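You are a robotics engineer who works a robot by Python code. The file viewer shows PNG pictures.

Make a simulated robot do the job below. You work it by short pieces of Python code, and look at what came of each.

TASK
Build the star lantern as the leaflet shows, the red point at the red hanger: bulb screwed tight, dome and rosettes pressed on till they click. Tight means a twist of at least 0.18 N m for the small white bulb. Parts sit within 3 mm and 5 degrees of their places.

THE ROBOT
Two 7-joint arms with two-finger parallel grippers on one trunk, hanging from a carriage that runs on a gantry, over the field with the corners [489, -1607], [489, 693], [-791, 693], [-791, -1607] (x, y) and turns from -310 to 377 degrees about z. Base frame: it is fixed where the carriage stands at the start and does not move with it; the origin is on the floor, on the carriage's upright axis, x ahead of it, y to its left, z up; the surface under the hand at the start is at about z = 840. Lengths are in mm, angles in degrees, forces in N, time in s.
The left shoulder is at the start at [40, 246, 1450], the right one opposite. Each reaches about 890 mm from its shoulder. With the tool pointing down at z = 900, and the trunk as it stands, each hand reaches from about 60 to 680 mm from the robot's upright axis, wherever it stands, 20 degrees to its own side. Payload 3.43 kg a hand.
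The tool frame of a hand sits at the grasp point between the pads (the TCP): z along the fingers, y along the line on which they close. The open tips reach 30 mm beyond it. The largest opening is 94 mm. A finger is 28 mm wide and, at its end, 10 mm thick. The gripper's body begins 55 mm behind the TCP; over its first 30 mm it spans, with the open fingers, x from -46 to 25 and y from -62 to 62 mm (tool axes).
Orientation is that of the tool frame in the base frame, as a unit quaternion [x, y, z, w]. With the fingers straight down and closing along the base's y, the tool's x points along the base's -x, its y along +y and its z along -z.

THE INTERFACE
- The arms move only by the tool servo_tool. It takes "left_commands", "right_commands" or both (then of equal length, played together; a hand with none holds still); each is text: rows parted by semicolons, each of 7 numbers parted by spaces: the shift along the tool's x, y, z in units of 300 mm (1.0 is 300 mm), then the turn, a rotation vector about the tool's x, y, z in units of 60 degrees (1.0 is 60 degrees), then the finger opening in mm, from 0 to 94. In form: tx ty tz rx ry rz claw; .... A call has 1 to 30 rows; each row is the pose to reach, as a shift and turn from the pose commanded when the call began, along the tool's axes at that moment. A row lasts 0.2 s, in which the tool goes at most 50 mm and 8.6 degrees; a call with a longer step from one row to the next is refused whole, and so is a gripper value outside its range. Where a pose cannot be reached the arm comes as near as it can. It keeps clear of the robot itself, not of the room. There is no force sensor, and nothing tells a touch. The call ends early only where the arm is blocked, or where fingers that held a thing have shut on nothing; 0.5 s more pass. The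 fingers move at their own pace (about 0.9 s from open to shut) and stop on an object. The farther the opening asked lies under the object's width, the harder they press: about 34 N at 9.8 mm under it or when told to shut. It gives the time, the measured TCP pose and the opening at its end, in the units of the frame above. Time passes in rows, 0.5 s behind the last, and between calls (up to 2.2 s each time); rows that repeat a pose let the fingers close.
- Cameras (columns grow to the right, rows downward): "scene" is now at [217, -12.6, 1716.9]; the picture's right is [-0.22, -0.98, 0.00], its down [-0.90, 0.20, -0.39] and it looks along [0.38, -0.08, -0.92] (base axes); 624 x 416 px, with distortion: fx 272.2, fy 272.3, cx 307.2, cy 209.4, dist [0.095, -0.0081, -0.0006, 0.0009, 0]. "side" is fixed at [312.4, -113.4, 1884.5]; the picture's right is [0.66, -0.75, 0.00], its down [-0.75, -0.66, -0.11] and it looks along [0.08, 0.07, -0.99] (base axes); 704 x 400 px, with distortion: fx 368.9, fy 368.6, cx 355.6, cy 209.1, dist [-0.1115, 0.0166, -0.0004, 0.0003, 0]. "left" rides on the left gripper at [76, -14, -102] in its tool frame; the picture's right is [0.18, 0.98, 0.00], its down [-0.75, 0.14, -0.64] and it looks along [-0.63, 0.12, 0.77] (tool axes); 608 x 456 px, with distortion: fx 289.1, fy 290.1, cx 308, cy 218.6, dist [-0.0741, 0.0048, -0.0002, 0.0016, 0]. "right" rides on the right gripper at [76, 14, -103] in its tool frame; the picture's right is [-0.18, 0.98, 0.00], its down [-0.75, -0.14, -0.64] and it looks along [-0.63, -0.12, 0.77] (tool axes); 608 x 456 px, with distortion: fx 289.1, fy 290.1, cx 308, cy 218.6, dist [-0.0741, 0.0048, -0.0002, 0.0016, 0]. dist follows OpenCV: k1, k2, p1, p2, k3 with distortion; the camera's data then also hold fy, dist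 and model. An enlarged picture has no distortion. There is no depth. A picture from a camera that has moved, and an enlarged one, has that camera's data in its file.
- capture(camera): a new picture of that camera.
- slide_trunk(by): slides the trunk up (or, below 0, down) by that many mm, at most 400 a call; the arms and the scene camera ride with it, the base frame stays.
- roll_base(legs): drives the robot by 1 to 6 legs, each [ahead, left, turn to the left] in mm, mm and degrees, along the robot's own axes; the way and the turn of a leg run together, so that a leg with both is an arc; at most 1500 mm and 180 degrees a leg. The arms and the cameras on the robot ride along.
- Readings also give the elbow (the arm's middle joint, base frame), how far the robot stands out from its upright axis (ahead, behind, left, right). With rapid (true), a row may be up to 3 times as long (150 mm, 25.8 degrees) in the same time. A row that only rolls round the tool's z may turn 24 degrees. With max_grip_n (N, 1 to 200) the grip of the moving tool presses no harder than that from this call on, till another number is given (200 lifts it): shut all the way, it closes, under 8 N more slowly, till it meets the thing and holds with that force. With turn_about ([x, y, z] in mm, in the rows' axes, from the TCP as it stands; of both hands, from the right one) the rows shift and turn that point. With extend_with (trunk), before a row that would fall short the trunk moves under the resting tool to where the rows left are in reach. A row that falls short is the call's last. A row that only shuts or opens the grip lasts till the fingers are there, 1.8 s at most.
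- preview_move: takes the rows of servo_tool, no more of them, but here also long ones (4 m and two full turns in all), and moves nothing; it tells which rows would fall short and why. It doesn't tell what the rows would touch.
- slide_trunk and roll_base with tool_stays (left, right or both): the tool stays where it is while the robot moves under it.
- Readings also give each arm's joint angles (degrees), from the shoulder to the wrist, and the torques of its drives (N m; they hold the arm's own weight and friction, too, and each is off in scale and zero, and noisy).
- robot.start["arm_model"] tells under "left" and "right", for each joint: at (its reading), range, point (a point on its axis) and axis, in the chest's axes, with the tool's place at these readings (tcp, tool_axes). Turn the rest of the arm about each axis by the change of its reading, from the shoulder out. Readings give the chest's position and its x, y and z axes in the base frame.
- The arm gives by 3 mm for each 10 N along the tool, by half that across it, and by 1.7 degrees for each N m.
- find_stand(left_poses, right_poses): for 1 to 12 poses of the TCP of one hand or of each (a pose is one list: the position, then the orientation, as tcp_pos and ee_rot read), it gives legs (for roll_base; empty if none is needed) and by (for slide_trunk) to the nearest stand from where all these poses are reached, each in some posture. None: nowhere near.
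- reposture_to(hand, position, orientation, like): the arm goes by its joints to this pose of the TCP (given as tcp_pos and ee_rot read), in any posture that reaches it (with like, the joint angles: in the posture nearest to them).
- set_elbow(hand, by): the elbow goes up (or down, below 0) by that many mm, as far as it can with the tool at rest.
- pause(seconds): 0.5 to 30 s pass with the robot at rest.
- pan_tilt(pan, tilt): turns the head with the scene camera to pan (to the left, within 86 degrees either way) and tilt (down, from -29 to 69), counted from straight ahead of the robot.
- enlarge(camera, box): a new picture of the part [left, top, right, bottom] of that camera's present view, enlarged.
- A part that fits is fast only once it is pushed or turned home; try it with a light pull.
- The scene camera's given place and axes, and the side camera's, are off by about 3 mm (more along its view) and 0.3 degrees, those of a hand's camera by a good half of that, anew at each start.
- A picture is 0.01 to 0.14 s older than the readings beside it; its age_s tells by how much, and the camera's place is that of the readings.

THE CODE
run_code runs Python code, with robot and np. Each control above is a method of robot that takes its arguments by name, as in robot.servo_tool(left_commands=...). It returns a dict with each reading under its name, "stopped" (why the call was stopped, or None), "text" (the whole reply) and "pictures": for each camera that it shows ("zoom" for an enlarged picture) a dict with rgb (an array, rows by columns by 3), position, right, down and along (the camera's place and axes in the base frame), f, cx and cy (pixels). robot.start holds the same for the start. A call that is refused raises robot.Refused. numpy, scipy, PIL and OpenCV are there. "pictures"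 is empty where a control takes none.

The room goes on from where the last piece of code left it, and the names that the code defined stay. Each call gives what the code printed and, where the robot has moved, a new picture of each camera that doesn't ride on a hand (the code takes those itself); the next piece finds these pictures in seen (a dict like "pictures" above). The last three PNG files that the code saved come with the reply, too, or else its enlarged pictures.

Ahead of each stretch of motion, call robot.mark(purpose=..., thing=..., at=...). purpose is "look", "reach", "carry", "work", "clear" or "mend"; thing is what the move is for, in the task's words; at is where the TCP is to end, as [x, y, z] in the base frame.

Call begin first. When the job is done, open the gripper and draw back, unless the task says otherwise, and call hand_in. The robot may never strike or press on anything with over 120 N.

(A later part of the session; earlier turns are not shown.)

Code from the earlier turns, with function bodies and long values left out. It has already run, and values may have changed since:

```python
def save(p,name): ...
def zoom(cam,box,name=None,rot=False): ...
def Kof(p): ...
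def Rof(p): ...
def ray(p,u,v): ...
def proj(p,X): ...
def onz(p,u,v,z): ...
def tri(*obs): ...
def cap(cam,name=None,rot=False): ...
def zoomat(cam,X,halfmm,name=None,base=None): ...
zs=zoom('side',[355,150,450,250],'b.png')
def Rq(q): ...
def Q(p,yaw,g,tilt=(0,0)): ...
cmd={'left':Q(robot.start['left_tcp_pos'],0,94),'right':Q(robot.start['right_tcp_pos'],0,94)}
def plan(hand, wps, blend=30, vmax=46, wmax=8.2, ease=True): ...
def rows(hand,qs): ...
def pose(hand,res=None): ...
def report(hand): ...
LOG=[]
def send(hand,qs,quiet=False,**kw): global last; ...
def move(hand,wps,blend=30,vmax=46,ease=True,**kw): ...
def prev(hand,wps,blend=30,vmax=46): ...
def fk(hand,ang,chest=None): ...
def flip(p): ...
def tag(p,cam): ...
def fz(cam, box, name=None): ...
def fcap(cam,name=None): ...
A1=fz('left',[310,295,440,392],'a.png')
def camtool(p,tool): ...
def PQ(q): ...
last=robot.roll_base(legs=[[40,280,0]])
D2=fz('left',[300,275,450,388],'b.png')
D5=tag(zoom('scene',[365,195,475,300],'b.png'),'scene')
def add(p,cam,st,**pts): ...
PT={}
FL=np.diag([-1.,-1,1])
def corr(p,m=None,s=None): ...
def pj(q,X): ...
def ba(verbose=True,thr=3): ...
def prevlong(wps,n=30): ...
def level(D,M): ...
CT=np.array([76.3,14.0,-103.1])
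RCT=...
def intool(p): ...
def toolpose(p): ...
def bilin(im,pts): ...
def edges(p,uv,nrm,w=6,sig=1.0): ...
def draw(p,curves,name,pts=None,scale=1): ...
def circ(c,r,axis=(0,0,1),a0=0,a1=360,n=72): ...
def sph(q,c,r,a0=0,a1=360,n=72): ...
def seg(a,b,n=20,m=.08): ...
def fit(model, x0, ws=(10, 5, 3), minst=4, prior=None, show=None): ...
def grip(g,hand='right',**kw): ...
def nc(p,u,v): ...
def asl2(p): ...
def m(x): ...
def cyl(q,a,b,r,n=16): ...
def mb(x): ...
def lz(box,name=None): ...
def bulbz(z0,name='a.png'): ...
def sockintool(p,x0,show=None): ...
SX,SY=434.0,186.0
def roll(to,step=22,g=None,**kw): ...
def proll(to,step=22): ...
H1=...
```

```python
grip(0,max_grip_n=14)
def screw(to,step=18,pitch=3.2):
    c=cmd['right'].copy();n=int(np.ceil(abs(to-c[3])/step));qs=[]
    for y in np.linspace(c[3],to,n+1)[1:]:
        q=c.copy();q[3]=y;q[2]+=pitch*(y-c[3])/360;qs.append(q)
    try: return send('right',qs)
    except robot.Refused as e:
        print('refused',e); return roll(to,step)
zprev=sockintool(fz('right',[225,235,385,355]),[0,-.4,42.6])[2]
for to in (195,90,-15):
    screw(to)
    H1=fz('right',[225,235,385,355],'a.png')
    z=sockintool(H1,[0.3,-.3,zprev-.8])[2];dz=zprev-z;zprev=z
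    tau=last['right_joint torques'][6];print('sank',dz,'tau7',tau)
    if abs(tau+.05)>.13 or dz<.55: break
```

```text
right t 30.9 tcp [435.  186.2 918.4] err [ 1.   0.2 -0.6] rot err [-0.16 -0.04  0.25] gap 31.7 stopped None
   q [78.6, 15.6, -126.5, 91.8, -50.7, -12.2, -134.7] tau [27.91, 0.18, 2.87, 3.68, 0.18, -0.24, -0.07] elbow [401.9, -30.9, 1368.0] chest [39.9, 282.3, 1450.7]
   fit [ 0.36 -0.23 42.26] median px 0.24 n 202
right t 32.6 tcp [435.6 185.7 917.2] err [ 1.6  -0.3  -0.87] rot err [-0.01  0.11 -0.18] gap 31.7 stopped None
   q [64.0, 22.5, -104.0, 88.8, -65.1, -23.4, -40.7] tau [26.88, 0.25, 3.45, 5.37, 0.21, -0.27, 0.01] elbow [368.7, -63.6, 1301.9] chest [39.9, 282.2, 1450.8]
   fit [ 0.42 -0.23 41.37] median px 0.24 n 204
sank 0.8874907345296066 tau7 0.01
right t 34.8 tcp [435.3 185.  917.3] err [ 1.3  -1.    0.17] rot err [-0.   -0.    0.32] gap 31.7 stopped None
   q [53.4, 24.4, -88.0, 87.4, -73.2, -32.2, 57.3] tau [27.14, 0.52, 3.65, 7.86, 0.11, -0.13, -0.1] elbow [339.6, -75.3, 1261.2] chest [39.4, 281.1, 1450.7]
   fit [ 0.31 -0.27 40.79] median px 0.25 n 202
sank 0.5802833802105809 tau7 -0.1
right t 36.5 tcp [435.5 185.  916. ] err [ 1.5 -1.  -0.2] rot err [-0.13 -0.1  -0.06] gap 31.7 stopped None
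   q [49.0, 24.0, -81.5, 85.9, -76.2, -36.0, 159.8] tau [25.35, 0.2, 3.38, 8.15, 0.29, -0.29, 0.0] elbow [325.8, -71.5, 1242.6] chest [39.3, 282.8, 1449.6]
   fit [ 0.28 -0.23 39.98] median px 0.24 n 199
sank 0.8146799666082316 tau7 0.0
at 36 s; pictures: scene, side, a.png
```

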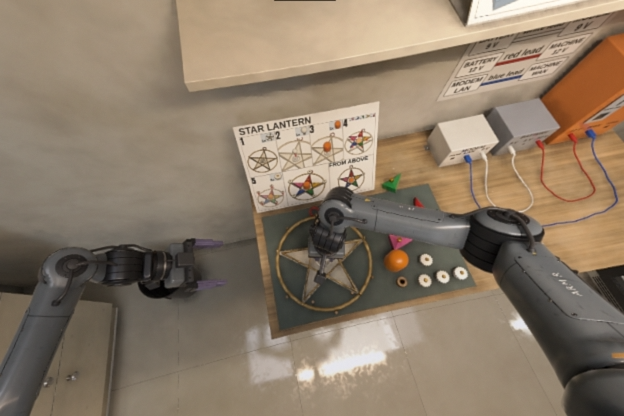

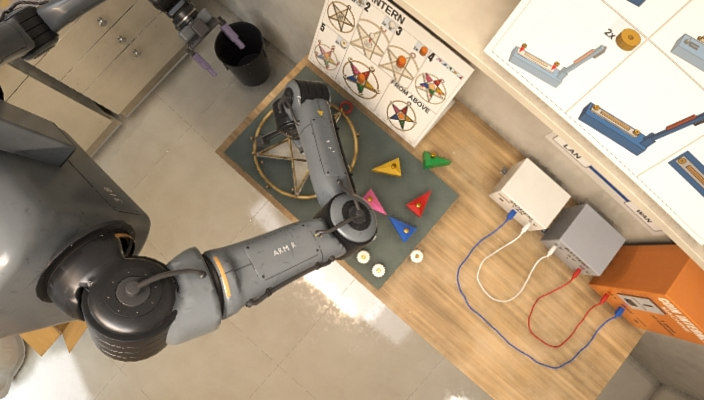

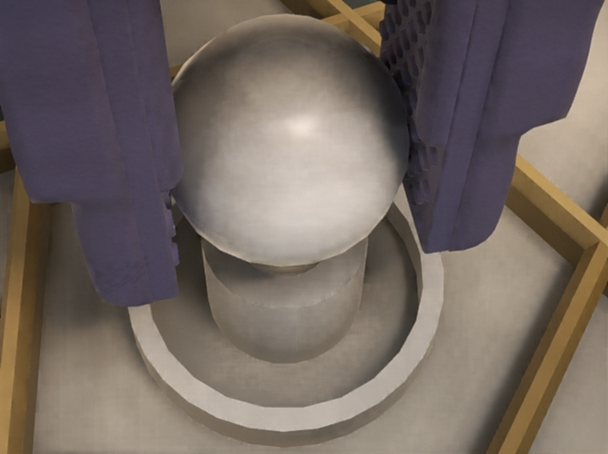

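```python
grip(44)
roll(250,23)
bulbz(899,'c.png')
grip(0)
def tau7(n=1): return last['right_joint torques'][6]
zprev=sockintool(fz('right',[225,235,385,355],'b.png'),[0,-.4,40])[2]
for to in (190,130,70,10):
    screw(to,15,2.8)
    H1=fz('right',[225,235,385,355],'a.png')
    z=sockintool(H1,[0.3,-.3,zprev-.4])[2];dz=zprev-z;zprev=z
    tau=tau7();print('sank',dz,'tau7',tau)
    if abs(tau+.05)>.13 or dz<.2: break
```

```text
right t 37.2 tcp [437.4 186.9 916.9] err [3.4 0.9 0.7] rot err [-0.13 -0.1  -0.06] gap 43.5 stopped None
   q [49.0, 24.0, -81.5, 86.1, -76.4, -36.0, 159.9] tau [25.66, -0.29, 3.01, 7.95, 0.0, -0.16, -0.03] elbow [325.8, -71.5, 1242.6] chest [39.3, 282.9, 1449.7]
right t 40.1 tcp [435.3 185.8 915.8] err [ 1.3 -0.2 -0.4] rot err [-0.04  0.25  0.21] gap 43.5 stopped None
   q [78.1, 15.8, -126.1, 91.2, -50.9, -12.0, -85.3] tau [28.01, -0.35, 2.57, 3.04, 0.11, -0.37, 0.02] elbow [403.0, -32.3, 1365.2] chest [39.2, 282.9, 1449.7]
   fit [434.76 899.92] median px 0.47 n 38
right t 41.4 tcp [435.4 185.7 915.8] err [ 1.4 -0.3 -0.4] rot err [-0.04  0.25  0.21] gap 31.8 stopped None
   q [78.1, 15.8, -126.1, 91.2, -50.9, -12.0, -85.4] tau [28.04, 0.0, 2.84, 3.2, 0.12, -0.23, 0.0] elbow [403.0, -32.3, 1365.2] chest [39.3, 282.9, 1449.7]
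   fit [-0.68 -0.11 40.73] median px 0.24 n 204
right t 42.7 tcp [435.1 185.3 916.9] err [ 1.1  -0.7   1.17] rot err [0.11 0.01 0.1 ] gap 31.8 stopped None
   q [70.3, 20.4, -113.8, 90.0, -59.0, -18.4, -31.7] tau [28.61, 0.23, 3.39, 5.08, 0.1, -0.29, -0.02] elbow [385.3, -56.7, 1329.2] chest [39.3, 282.9, 1449.7]
   fit [-0.58 -0.1  40.06] median px 0.25 n 199
sank 0.6651331470959008 tau7 -0.02
right t 43.9 tcp [434.6 185.5 915.6] err [ 0.6  -0.5   0.33] rot err [ 0.16 -0.2  -0.05] gap 31.8 stopped None
   q [62.5, 23.1, -102.0, 88.8, -65.7, -24.7, 23.0] tau [25.94, 0.3, 3.52, 5.5, -0.03, -0.13, -0.03] elbow [365.3, -69.4, 1297.6] chest [39.9, 282.8, 1450.5]
   fit [-0.7  -0.13 39.76] median px 0.23 n 202
sank 0.30350319622499455 tau7 -0.03
right t 45.0 tcp [434.9 185.3 915.1] err [ 0.9 -0.7  0.3] rot err [-0.13  0.19 -0.04] gap 31.9 stopped None
   q [55.1, 24.0, -90.9, 87.0, -71.6, -30.5, 78.3] tau [25.76, 0.28, 3.52, 7.04, 0.01, -0.26, -0.02] elbow [344.7, -77.9, 1266.6] chest [39.8, 282.8, 1450.9]
   fit [-0.74 -0.22 39.21] median px 0.25 n 201
sank 0.5450703709687872 tau7 -0.02
right t 46.1 tcp [435.6 185.7 915.6] err [ 1.6  -0.3   1.27] rot err [ 0.12 -0.1   0.1 ] gap 31.8 stopped None
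   q [50.0, 24.1, -83.1, 86.2, -75.4, -35.0, 135.2] tau [24.95, -0.05, 2.89, 7.23, 0.15, -0.21, -0.11] elbow [327.7, -74.7, 1243.7] chest [39.9, 282.8, 1450.1]
   fit [-0.81 -0.22 38.95] median px 0.24 n 190
sank 0.2663162461065056 tau7 -0.11
at 46 s; pictures: scene, side, c.png, b.png, a.png
```

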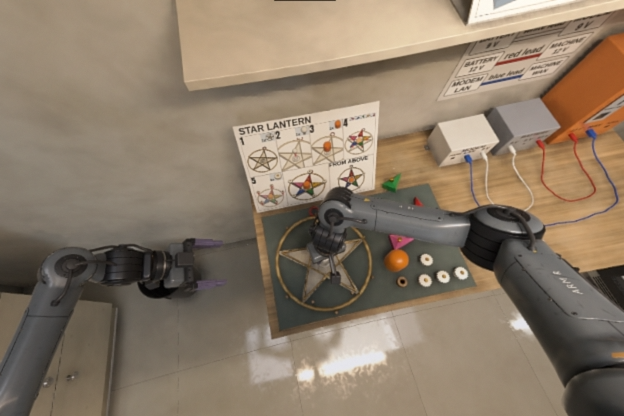

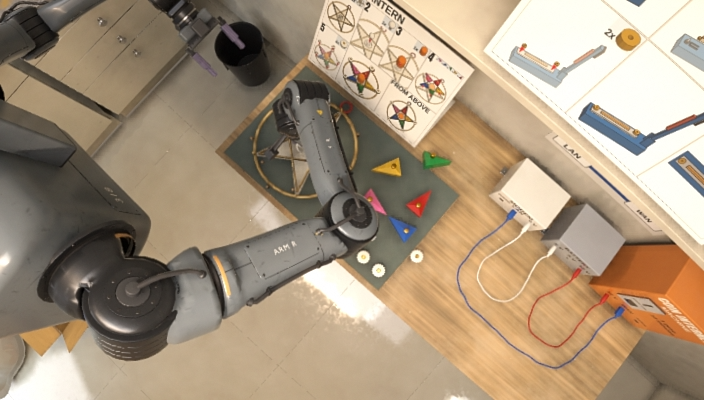

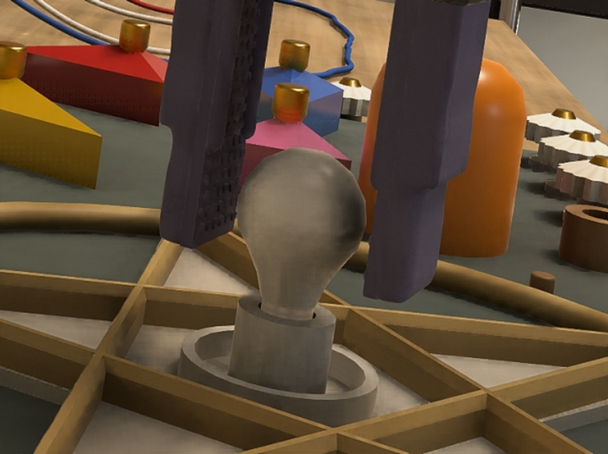

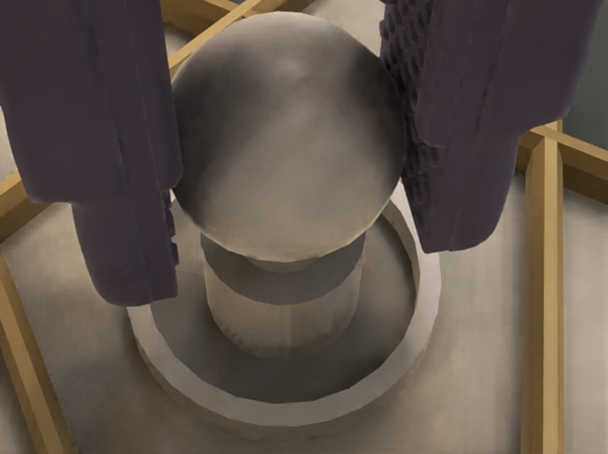

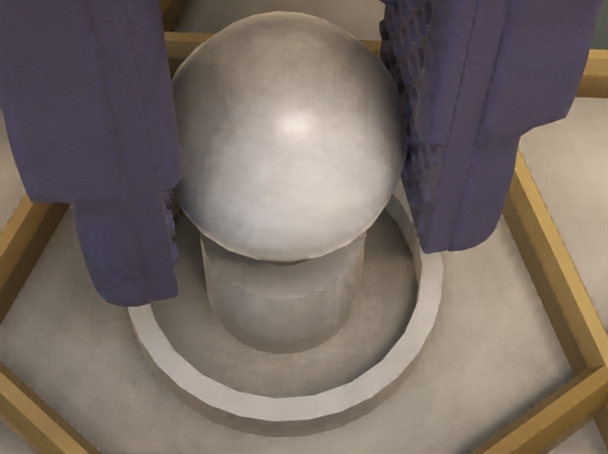

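```python
screw(-18,14,2.8)
H1=fz('right',[225,235,385,355],'a.png')
z=sockintool(H1,[-.7,-.3,zprev-.2])[2];print(zprev-z);zprev=z
lz([215,270,445,420],'b.png')
zoom('scene',[270,205,378,315],'c.png')
```

```text
right t 46.8 tcp [435.4 185.7 915.6] err [ 1.4  -0.3   1.48] rot err [0.02 0.11 0.28] gap 31.8 stopped None
   q [47.0, 23.8, -78.6, 85.6, -77.3, -37.7, 161.2] tau [25.26, 0.2, 3.49, 8.46, -0.04, -0.15, 0.0] elbow [321.9, -75.0, 1235.1] chest [39.9, 282.8, 1451.0]
   fit [-0.74 -0.18 38.49] median px 0.24 n 192
0.4543751865709069
at 47 s; pictures: scene, side, a.png, b.png, c.png
```

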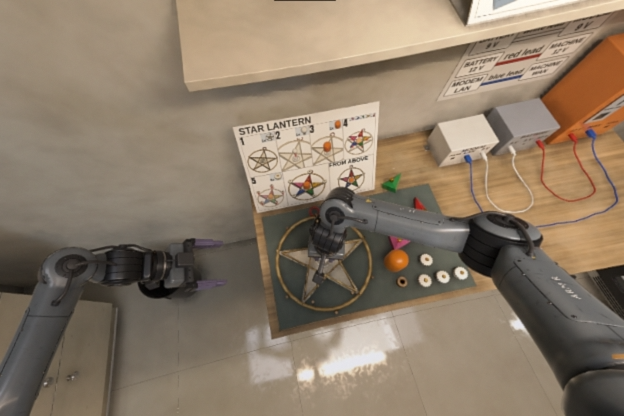

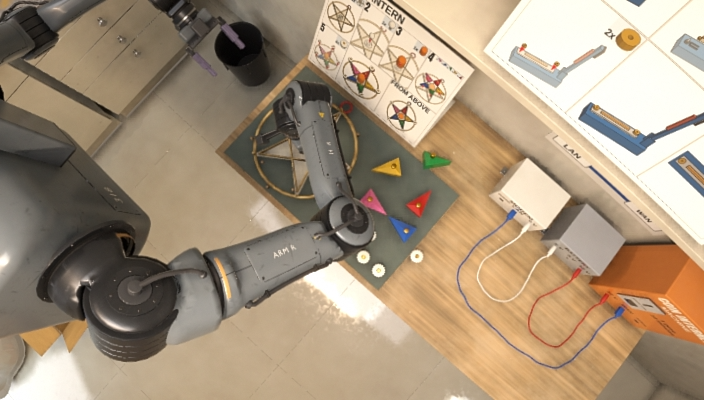

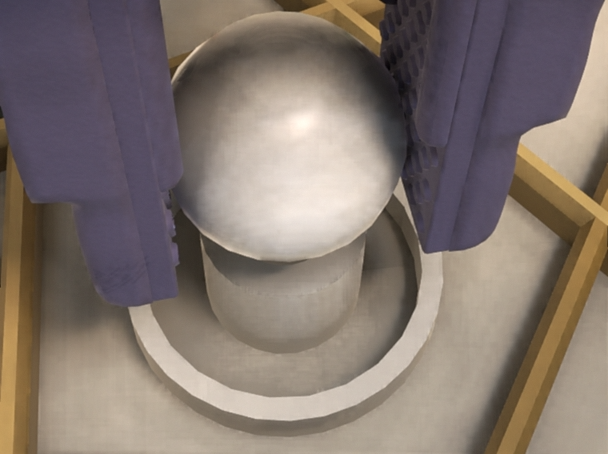

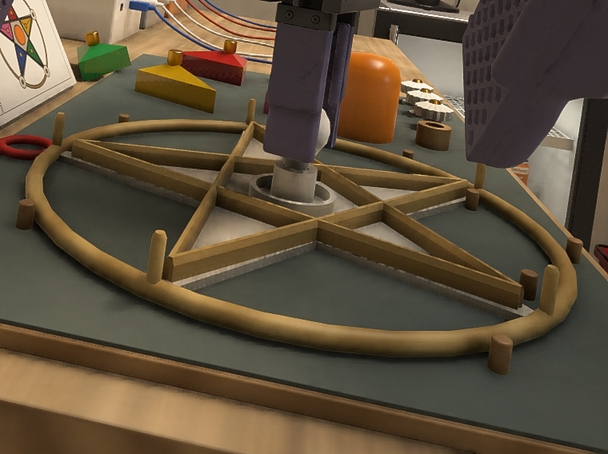

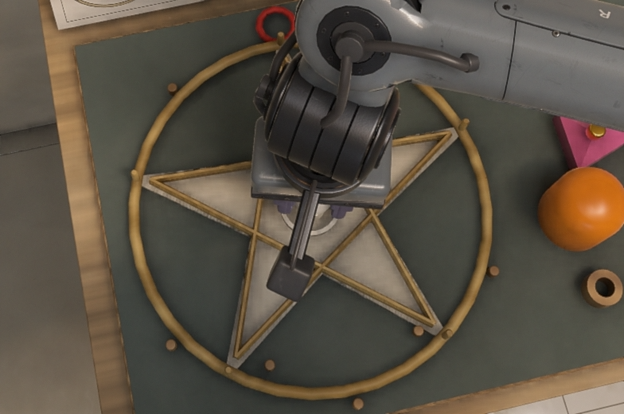

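```python
grip(44)
roll(250,23)
bulbz(898,'c.png')
grip(0)
zprev=sockintool(fz('right',[225,235,385,355],'b.png'),[0,-.4,38.5])[2]
for to in (200,140,80,20):
    screw(to,15,2.8)
    H1=fz('right',[225,235,385,355],'a.png')
    z=sockintool(H1,[0,-.3,zprev-.4])[2];dz=zprev-z;zprev=z
    tau=tau7();print('sank',dz,'tau7',tau)
    if abs(tau+.04)>.12 or dz<.15: break
```

```text
right t 47.5 tcp [435.3 185.7 915.7] err [ 1.3  -0.3   1.58] rot err [0.02 0.11 0.28] gap 43.5 stopped None
   q [46.9, 23.8, -78.6, 85.6, -77.4, -37.7, 161.2] tau [25.79, 0.27, 2.86, 7.94, 0.05, -0.12, -0.04] elbow [321.9, -75.0, 1235.1] chest [39.9, 282.8, 1451.0]
right t 50.4 tcp [436.1 185.5 915.5] err [ 2.1  -0.5   1.38] rot err [0.03 0.16 0.37] gap 43.5 stopped None
   q [78.4, 15.7, -126.7, 91.3, -50.3, -11.7, -85.2] tau [27.49, -0.48, 2.43, 3.38, 0.22, -0.26, -0.07] elbow [401.5, -31.4, 1365.8] chest [40.0, 282.8, 1450.2]
   fit [434.64 897.93] median px 0.45 n 39
right t 51.8 tcp [436.  185.4 915.3] err [ 2.   -0.6   1.18] rot err [0.03 0.16 0.46] gap 31.4 stopped None
   q [78.4, 15.7, -126.8, 91.3, -50.2, -11.7, -85.3] tau [28.13, 0.06, 2.93, 3.58, 0.14, -0.21, -0.03] elbow [401.5, -31.4, 1365.8] chest [39.9, 282.8, 1450.2]
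   fit [-0.09 -0.07 38.45] median px 0.25 n 200
right t 53.0 tcp [436.9 186.1 914.3] err [2.9  0.1  0.57] rot err [ 0.13 -0.09  0.39] gap 31.7 stopped None
   q [71.3, 20.0, -115.4, 90.1, -57.8, -17.6, -41.3] tau [26.01, -0.54, 3.74, 5.52, 0.4, 0.17, 0.11] elbow [387.1, -51.6, 1329.3] chest [40.1, 282.6, 1450.2]
   fit [-0.38 -0.09 38.72] median px 0.22 n 196
sank -0.27206557192022274 tau7 0.11
at 53 s; pictures: scene, side, c.png, b.png, a.png
```

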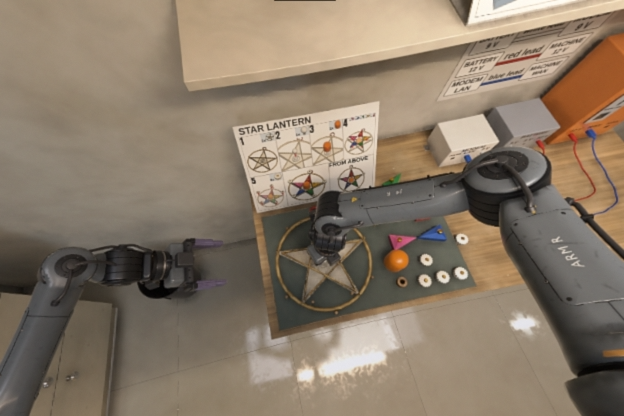

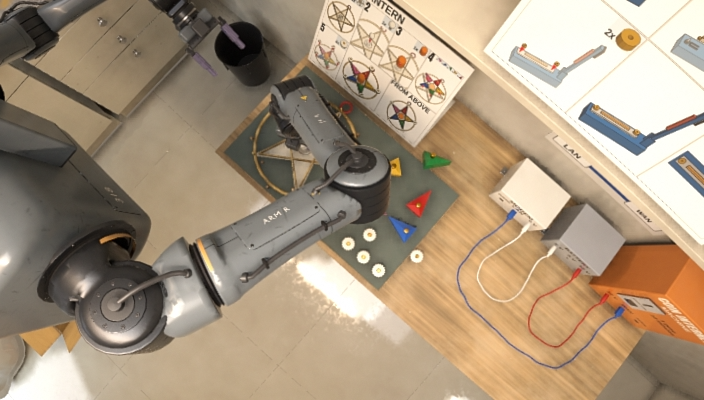

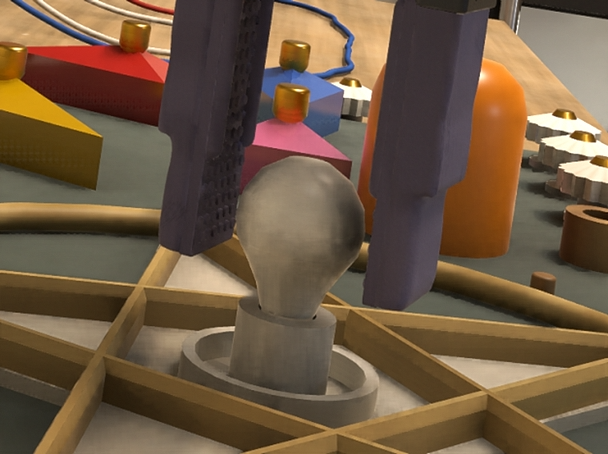

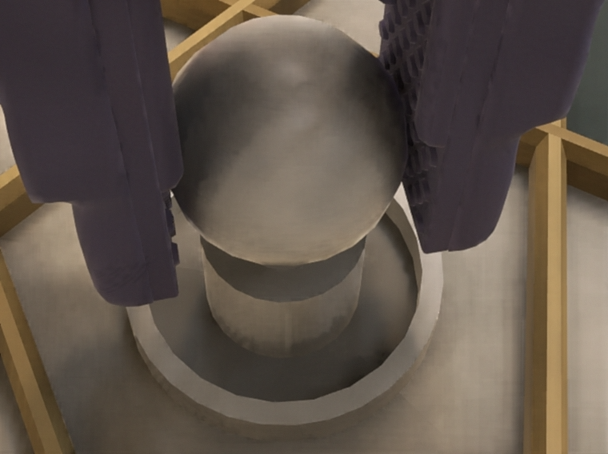

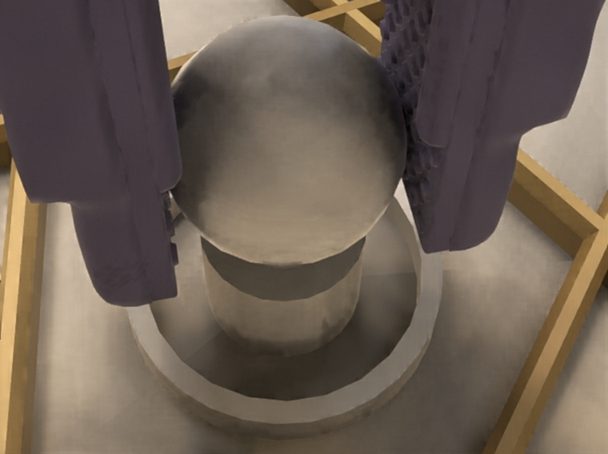

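```python
free=[e[2]['right_joint torques'][6] for e in LOG[:-1]];print('zero',np.mean(free),np.std(free))
T0=np.mean(free)
K0=fz('right',[250,235,351,311],'a.png')
roll(188,12)
K1=fz('right',[250,235,351,311],'b.png')
lz([215,270,445,420],'c.png')
print(tau7()-T0)
```

```text
zero -0.044285714285714296 0.037742413753208304
right t 53.5 tcp [434.7 186.3 914.9] err [0.7  0.3  1.17] rot err [-0.1  -0.24  0.49] gap 31.7 stopped None
   q [69.6, 20.7, -112.8, 90.0, -59.5, -19.3, -30.5] tau [25.8, 0.03, 3.28, 5.49, 0.21, -0.06, 0.1] elbow [379.7, -58.4, 1324.1] chest [40.0, 282.7, 1450.2]
0.1442857142857143
at 53 s; pictures: scene, side, a.png, b.png, c.png
```

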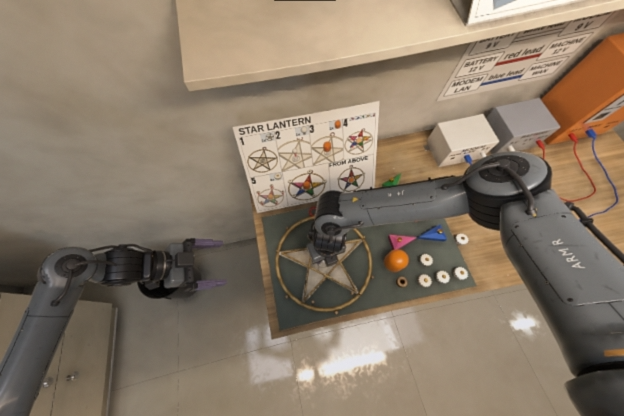

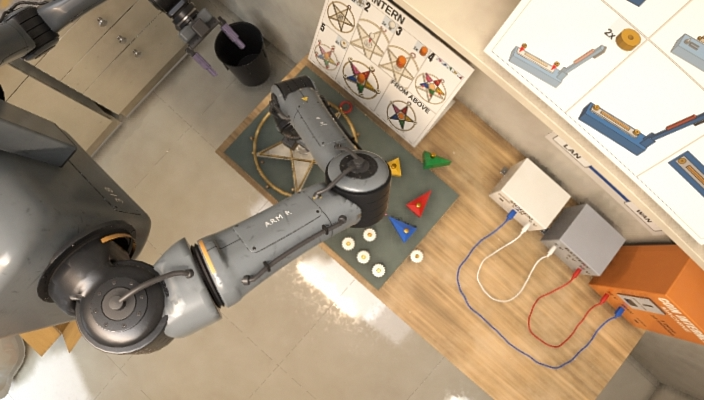

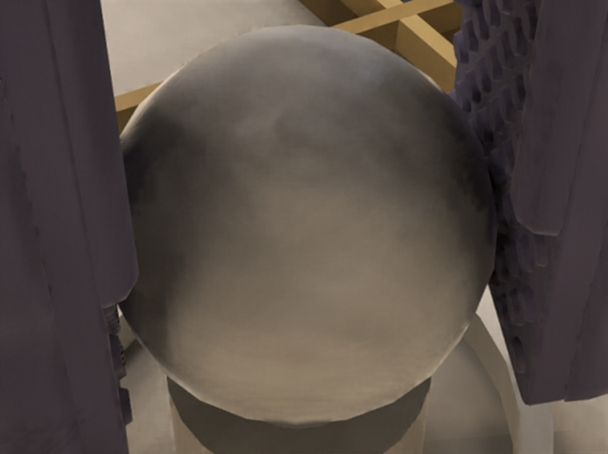

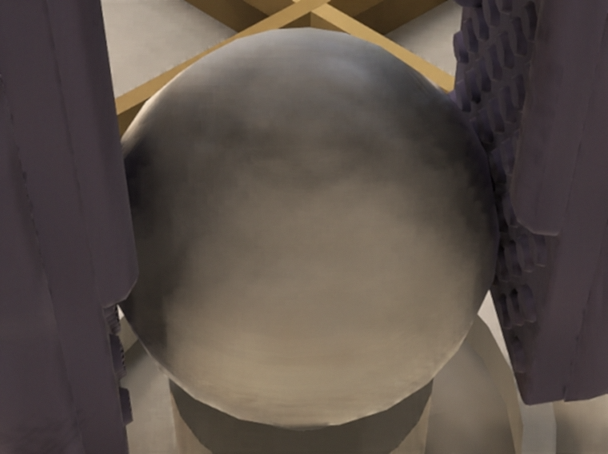

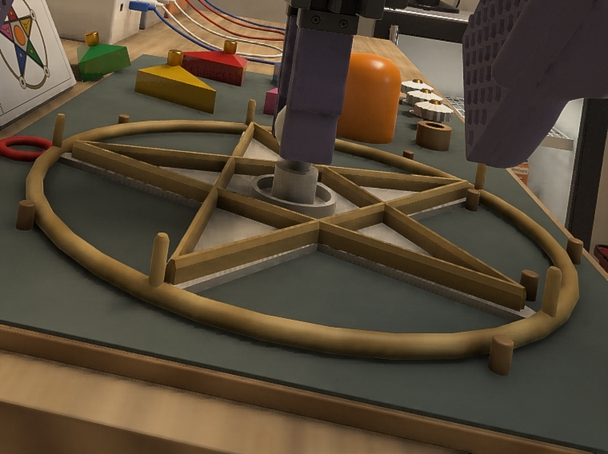

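```python
grip(0,max_grip_n=23)
K0=fz('right',[250,235,351,311],'a.png')
roll(176,6)
print(tau7()-T0)
K1=fz('right',[250,235,351,311],'b.png')
lz([215,270,445,420],'c.png')
```

```text
right t 54.0 tcp [434.9 186.4 914.9] err [0.9  0.4  1.17] rot err [-0.02  0.23  0.26] gap 31.2 stopped None
   q [69.5, 20.7, -112.7, 89.6, -59.8, -18.7, -30.4] tau [27.12, -0.16, 3.4, 4.46, 0.17, -0.12, 0.01] elbow [381.8, -55.8, 1321.1] chest [39.9, 282.7, 1450.2]
right t 54.8 tcp [435.1 185.9 914.9] err [ 1.1  -0.1   1.17] rot err [-0.11  0.23  0.68] gap 31.2 stopped None
   q [67.9, 21.3, -110.1, 89.3, -61.4, -20.2, -20.1] tau [26.36, -0.51, 3.48, 5.39, 0.36, -0.02, 0.19] elbow [375.8, -57.6, 1317.4] chest [40.0, 282.7, 1450.2]
0.2342857142857143
at 55 s; pictures: scene, side, a.png, b.png, c.png
```

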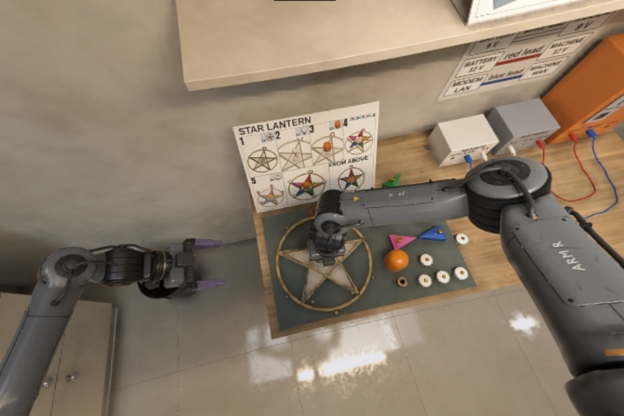

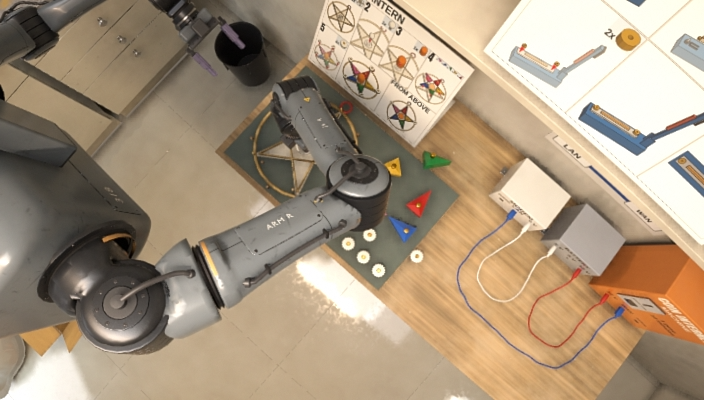

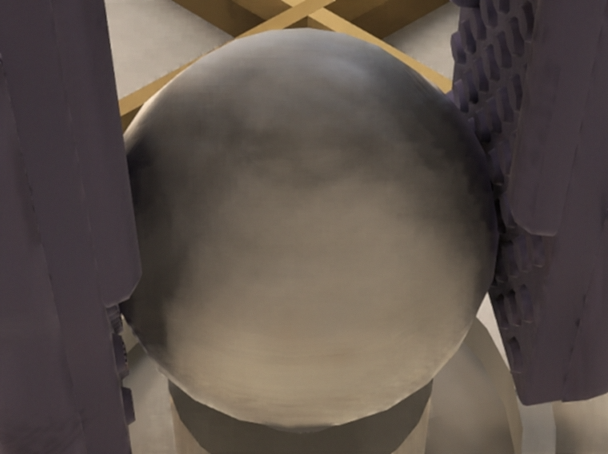

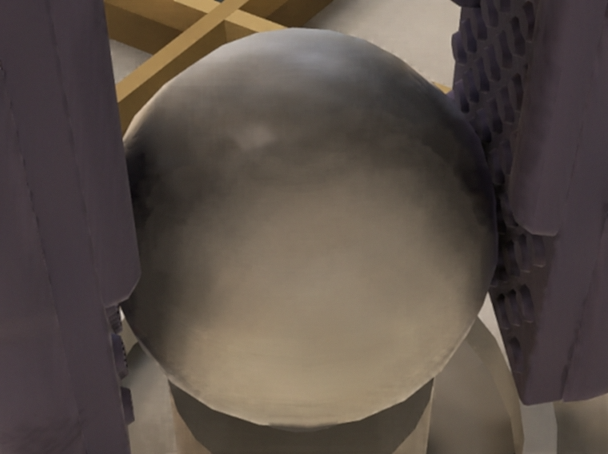

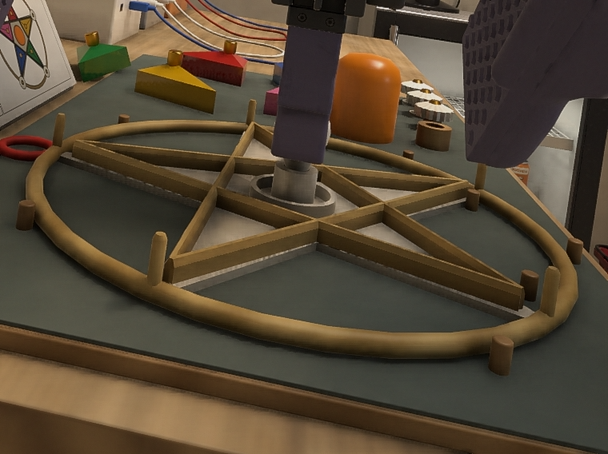

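```python
roll(161,5,max_grip_n=27)
print(tau7()-T0)
K1=fz('right',[250,235,351,311],'b.png')
lz([215,270,445,420],'c.png')
```

```text
right t 55.8 tcp [434.3 186.1 915. ] err [0.3  0.1  1.27] rot err [-0.11  0.02  0.7 ] gap 31.0 stopped None
   q [65.7, 22.1, -106.9, 89.1, -63.2, -22.0, -6.5] tau [27.09, -0.42, 3.69, 5.87, 0.77, -0.15, 0.21] elbow [374.4, -64.5, 1307.6] chest [39.9, 282.6, 1450.2]
0.2542857142857143
at 56 s; pictures: scene, side, b.png, c.png
```

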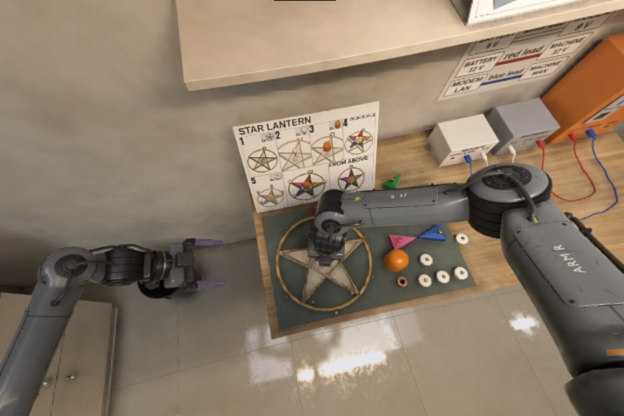

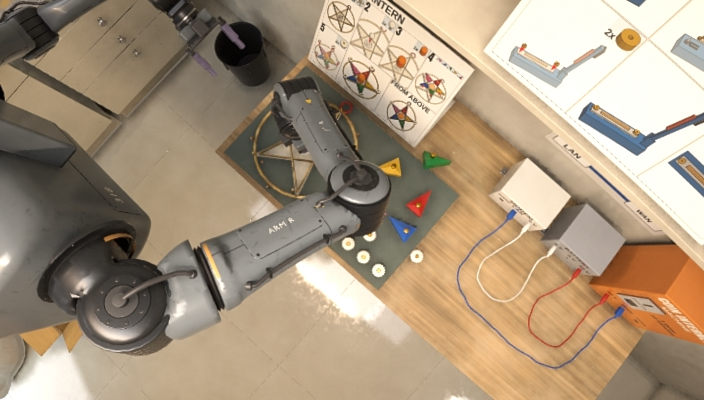

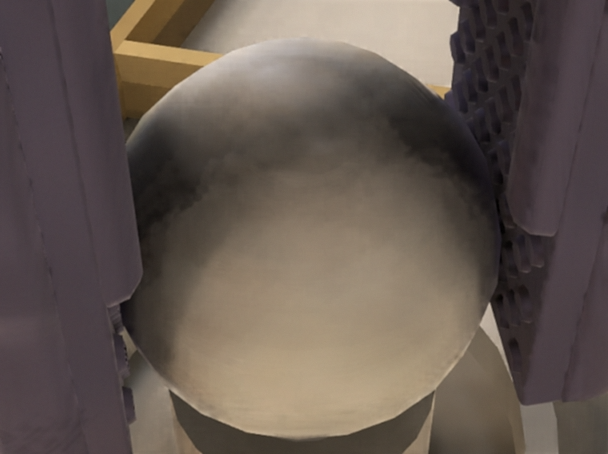

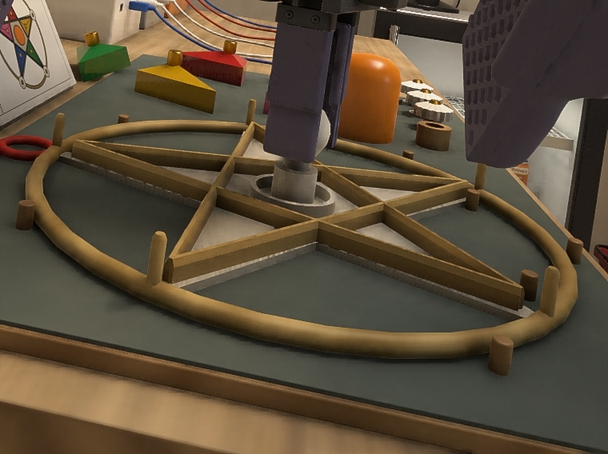

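```python
q1,q2,q3,q4=corr(A1),corr(D2),corr(D5),corr(zs)
def md(x):
    b=np.array([x[0],x[1],x[3]]);t=b+[0,0,45]
    out=[]
    for q in(q1,q2): out+=[(q,s) for s in cyl(q,b,t,x[2])]+[(q,circ(b,x[2],a0=20,a1=150,n=30))]
    out+=[(q3,circ(b,x[2],a0=40,a1=200,n=40))]+[(q3,s) for s in cyl(q3,b,t,x[2],8)]
    return out
DM=fit(md,[379,-27,29,850.9],ws=(8,4,2),show=['a.png','b.png','c.png'])
o,d=ray(q1,165,53);print('top',o+d*(DM[1]-o[1])/d[1]); o,d=ray(q1,259,130);print('shoulder',o+d*(DM[1]-o[1])/d[1])
for uv in[(301,187),(300,217),(309,243),(307,258),(325,236)]:
    o,d=ray(q1,*uv);print('ros',o+d*(PT['ros1'][1]-o[1])/d[1]-[PT['ros1'][0],0,850.9])
```

```text
fit [380.9  -27.44  29.08 850.63] median px 0.23 n 173
top [380.89 -27.44 921.93]
shoulder [352.79 -27.44 905.41]
ros [ 18.32 -92.57  21.53]
ros [ 17.27 -92.57  11.92]
ros [ 13.31 -92.57   4.18]
ros [ 13.25 -92.57  -0.71]
ros [  8.68 -92.57   7.34]
at 56 s; pictures: a.png, b.png, c.png
```

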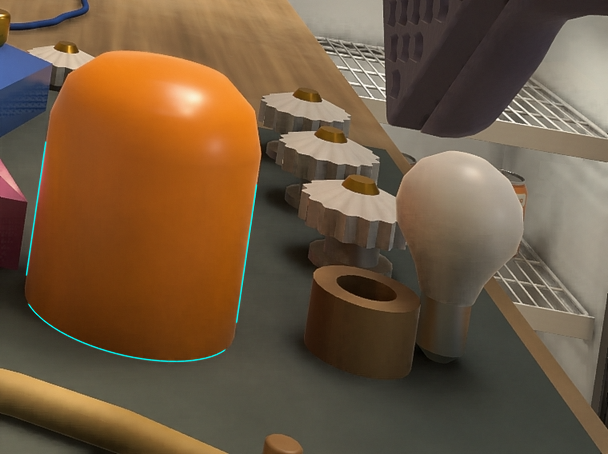

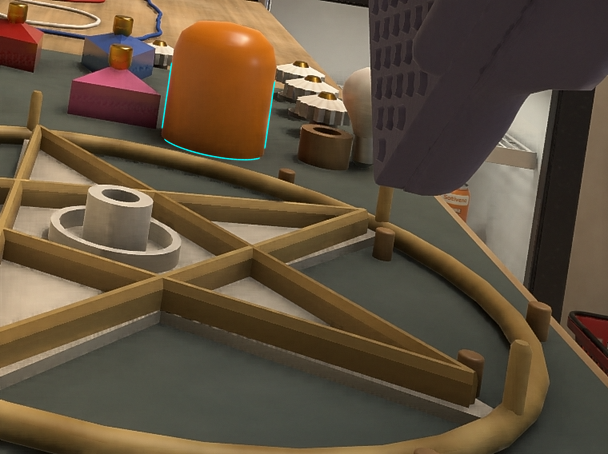

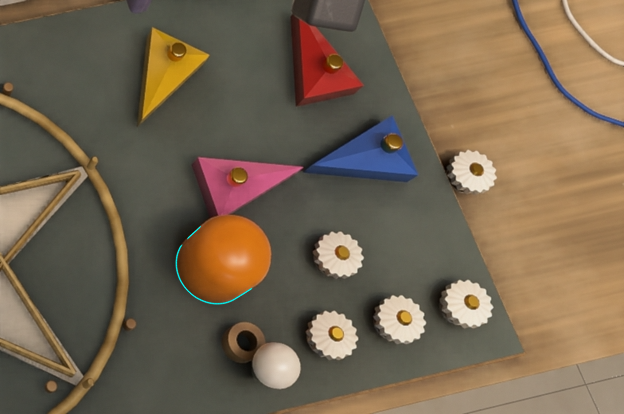

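```python
robot.mark(purpose='clear',thing='small white bulb',at=[SX,SY,975])
grip(48)
robot.mark(purpose='reach',thing='dome',at=[380.9,-27.4,908])
w=[(Q([SX,SY,978],161,70),30),Q([380.4,-27.4,985],172,78),(Q([380.4,-27.4,907.5],172,76),25)]
move('right',w,blend=25)
r5=fcap('right','a.png')
M1=fz('right',[190,170,420,343],'b.png')
q=intool(M1)
xd=fit(lambda x:[(q,circ([x[0],x[1],57.3],29.08,a0=-50,a1=70,n=50))],[0,0],ws=(10,5,2),show=['b.png'])
def camtcp(p):
    R=(FL@Rof(p)).T@RCT.T; return p['position']-R@CT
print(camtcp(r5)-cmd['right'][:3])
D7=tag(zoom('scene',[270,205,378,315],'c.png'),'scene')
```

```text
right t 56.5 tcp [434.4 186.4 915.1] err [0.4  0.4  1.37] rot err [-0.   -0.    0.36] gap 48.2 stopped None
   q [65.7, 22.1, -106.8, 89.1, -63.2, -22.0, -6.1] tau [26.09, 0.55, 3.17, 5.29, 0.06, -0.3, -0.03] elbow [373.6, -61.0, 1310.0] chest [39.9, 282.8, 1450.2]
right t 59.1 tcp [380.9 -30.2 909.6] err [ 0.5 -2.8  2.1] rot err [-0.35 -0.09  0.09] gap 77.2 stopped None
   q [65.5, 56.0, -112.4, 104.0, -50.6, -22.8, -39.3] tau [18.57, 2.55, 1.78, 4.54, 0.43, -0.26, -0.04] elbow [269.1, -229.5, 1350.8] chest [40.0, 282.5, 1450.9]
numpy/_core/fromnumeric.py:3860: RuntimeWarning: Mean of empty slice.
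  return _methods._mean(a, axis=axis, dtype=dtype,
numpy/_core/_methods.py:144: RuntimeWarning: invalid value encountered in scalar divide
  ret = ret.dtype.type(ret / rcount)
   fit [0. 0.] median px nan n 0
[ 1.13 -2.    1.61]
at 59 s; pictures: scene, side, a.png, b.png, c.png
```

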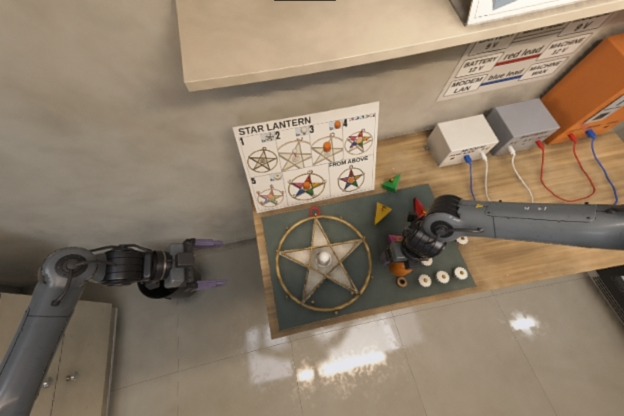

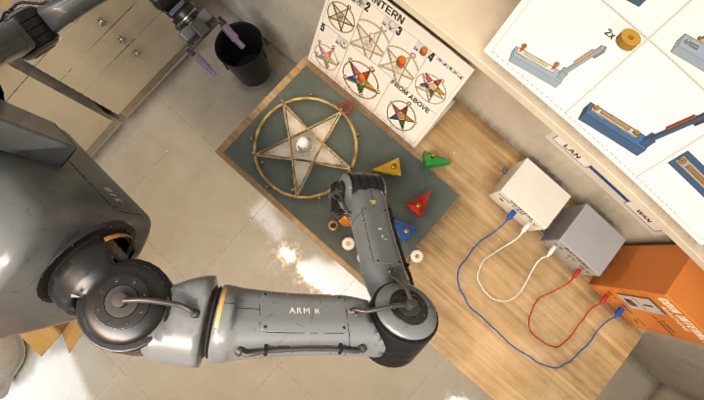

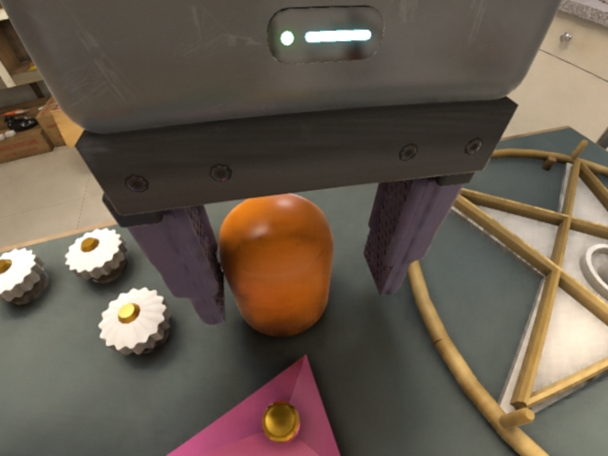

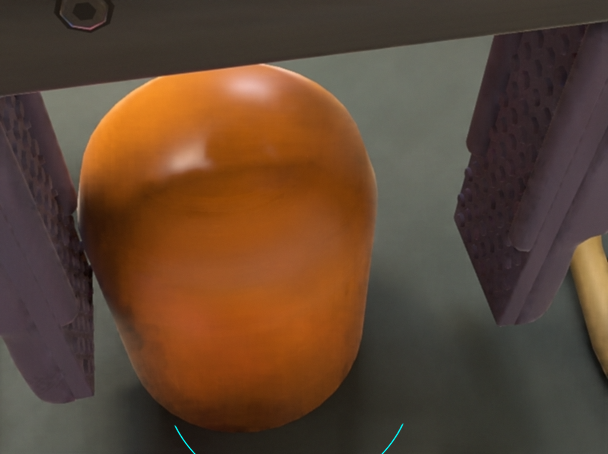

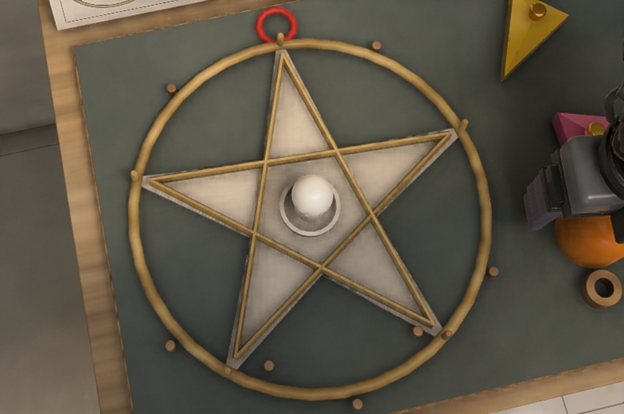

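```python
q=intool(M1)
def mdt(x,q=q):
    b=np.array([x[0],x[1],x[2]]);return [(q,circ(b,29.08,a0=-50,a1=75,n=50))]+[(q,s) for s in cyl(q,b,b-[0,0,45],29.08)]
p0=onz(q,250,431,58.5)-[29,0,0];print(p0)
xd=fit(mdt,[p0[0],p0[1]-1,58.5],ws=(20,10,5,2),show=['b.png'])
t,R=pose('right');print('dome now',t+R.apply(xd))
zoom('scene',[365,195,475,300],'a.png')
lz([300,240,450,353],'c.png')
print(LOG[-2][1],LOG[-1][1]);c=cmd['right'].copy();cmd['right']=LOG[-2][1].copy();print(plan('right',w,25));cmd['right']=c
print(last['text'])
```

```text
[-15.25  11.12  58.5 ]
   fit [-15.28   8.43  59.  ] median px 0.24 n 80
dome now [364.7  -36.81 850.61]
[434.   186.   913.73 161.     0.     0.    48.  ] [380.4 -27.4 907.5 172.    0.    0.   76. ]
[[434.   186.   927.8  161.     0.     0.    52.82]
 [433.97 185.89 956.03 161.01   0.     0.    62.48]
 [428.43 163.84 978.67 162.14   0.     0.    70.81]
 [417.93 122.01 980.1  164.3    0.     0.    72.4 ]
 [407.42  80.18 981.47 166.45   0.     0.    73.97]
 [396.92  38.35 982.84 168.61   0.     0.    75.54]
 [386.41  -3.47 984.21 170.77   0.     0.    77.1 ]
 [380.52 -26.94 966.32 171.98   0.     0.    77.5 ]
 [380.4  -27.4  942.68 172.     0.     0.    76.91]
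 [380.4  -27.4  919.23 172.     0.     0.    76.3 ]
 [380.4  -27.4  907.5  172.     0.     0.    76.  ]]
time_s: 59.1
left_tcp_pos: [461.1, 485.7, 993.8]
left_ee_rot: [0.639, 0.642, -0.299, 0.298]
left_finger_gap: 93.9
left_joint angles: [16.2, 40.2, -22.6, 85.6, -77.9, 2.3, 8.2]
left_joint torques: [12.54, 8.64, 6.79, 6.02, 0.46, 0.77, -0.13]
left_elbow: [180.6, 739.8, 1203.9]
right_tcp_pos: [380.9, -30.2, 909.6]
right_ee_rot: [0.998, -0.069, 0.001, 0.003]
right_finger_gap: 77.2
right_joint angles: [65.5, 56.0, -112.4, 104.0, -50.6, -22.8, -39.3]
right_joint torques: [18.57, 2.55, 1.78, 4.54, 0.43, -0.26, -0.04]
right_elbow: [269.1, -229.5, 1350.8]
right joints allow a turn about the tool's z of: [220.0, -140.0]
trunk travel left (down, up): [-763.0, 18.0]
robot x, y, heading: [39.2, 280.6, 0.3]
stands out: [483.0, 94.0, 534.0, 590.0]
chest position: [40.0, 282.5, 1450.9]
chest axes: [[1.0, 0.0016, 0.0002], [-0.0016, 1.0, -0.0004], [-0.0002, 0.0004, 1.0]]
head pan, tilt: [-12.4, 66.8]
at 59 s; pictures: b.png, a.png, c.png
```

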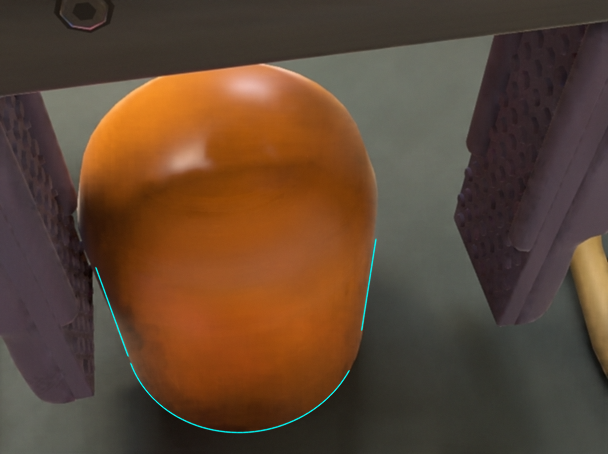

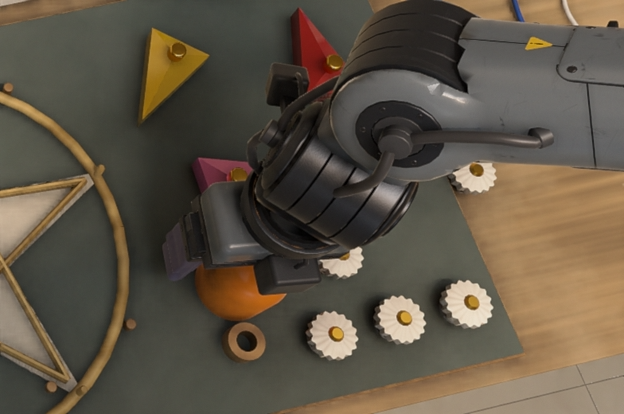

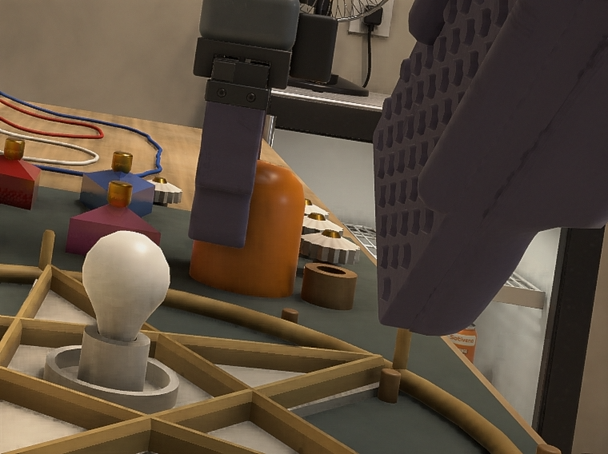

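```python
robot.mark(purpose='mend',thing='dome',at=[364.7,-36.8,908])
move('right',[(Q([364.2,-36.2,907],172,76),8)])
M2=fz('right',[180,175,420,355]);q=intool(M2)
xd=fit(lambda x:mdt(x,q),[0,0,57.5],ws=(20,10,5,2),show=['b.png'])
print(camtcp(M2)-cmd['right'][:3])
```

```text
right t 60.1 tcp [368.3 -39.5 909.7] err [ 4.1 -3.3  2.7] rot err [-0.69 -0.07  0.32] gap 77.4 stopped None
   q [64.9, 58.1, -113.0, 106.0, -49.8, -24.4, -40.3] tau [14.38, 2.27, 1.34, 6.83, 0.81, 0.49, 0.01] elbow [260.0, -236.0, 1352.7] chest [40.6, 281.8, 1450.1]
   fit [-1.05  0.76 27.61] median px 0.72 n 37
[ 4.14 -3.24  3.14]
at 60 s; pictures: scene, side, b.png
```

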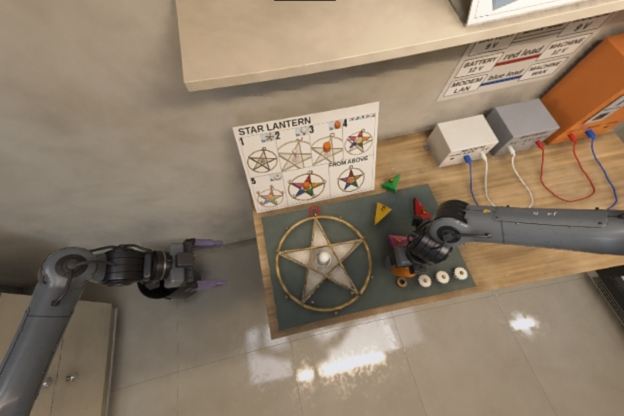

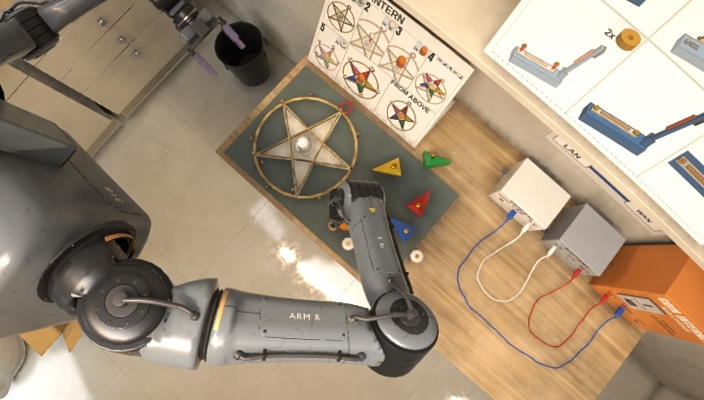

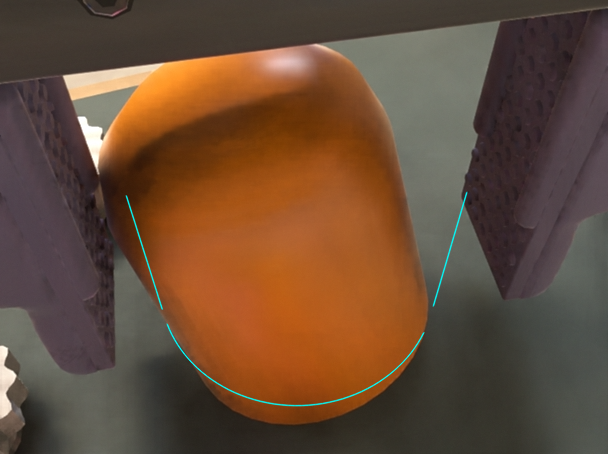

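```python
N1=lz([310,240,430,330],'a.png')
N2=tag(zoom('scene',[365,225,465,300],'b.png'),'scene')
N3=fcap('right','c.png')
def jac(hand='right',res=None):
    res=res or last
    p,R,pts,axs=fk(hand,res[hand+'_joint angles'],res['chest position']);return np.r_[np.cross(axs,(p-pts)/1000).T,axs.T]
dt=np.array(LOG[-1][2]['right_joint torques'])-np.array(LOG[-2][2]['right_joint torques'])
print(np.linalg.lstsq(jac().T,dt,rcond=None)[0])
```

```text
[-7.93  1.53 -2.59  1.21 -1.71 -0.34]
at 60 s; pictures: a.png, b.png, c.png
```

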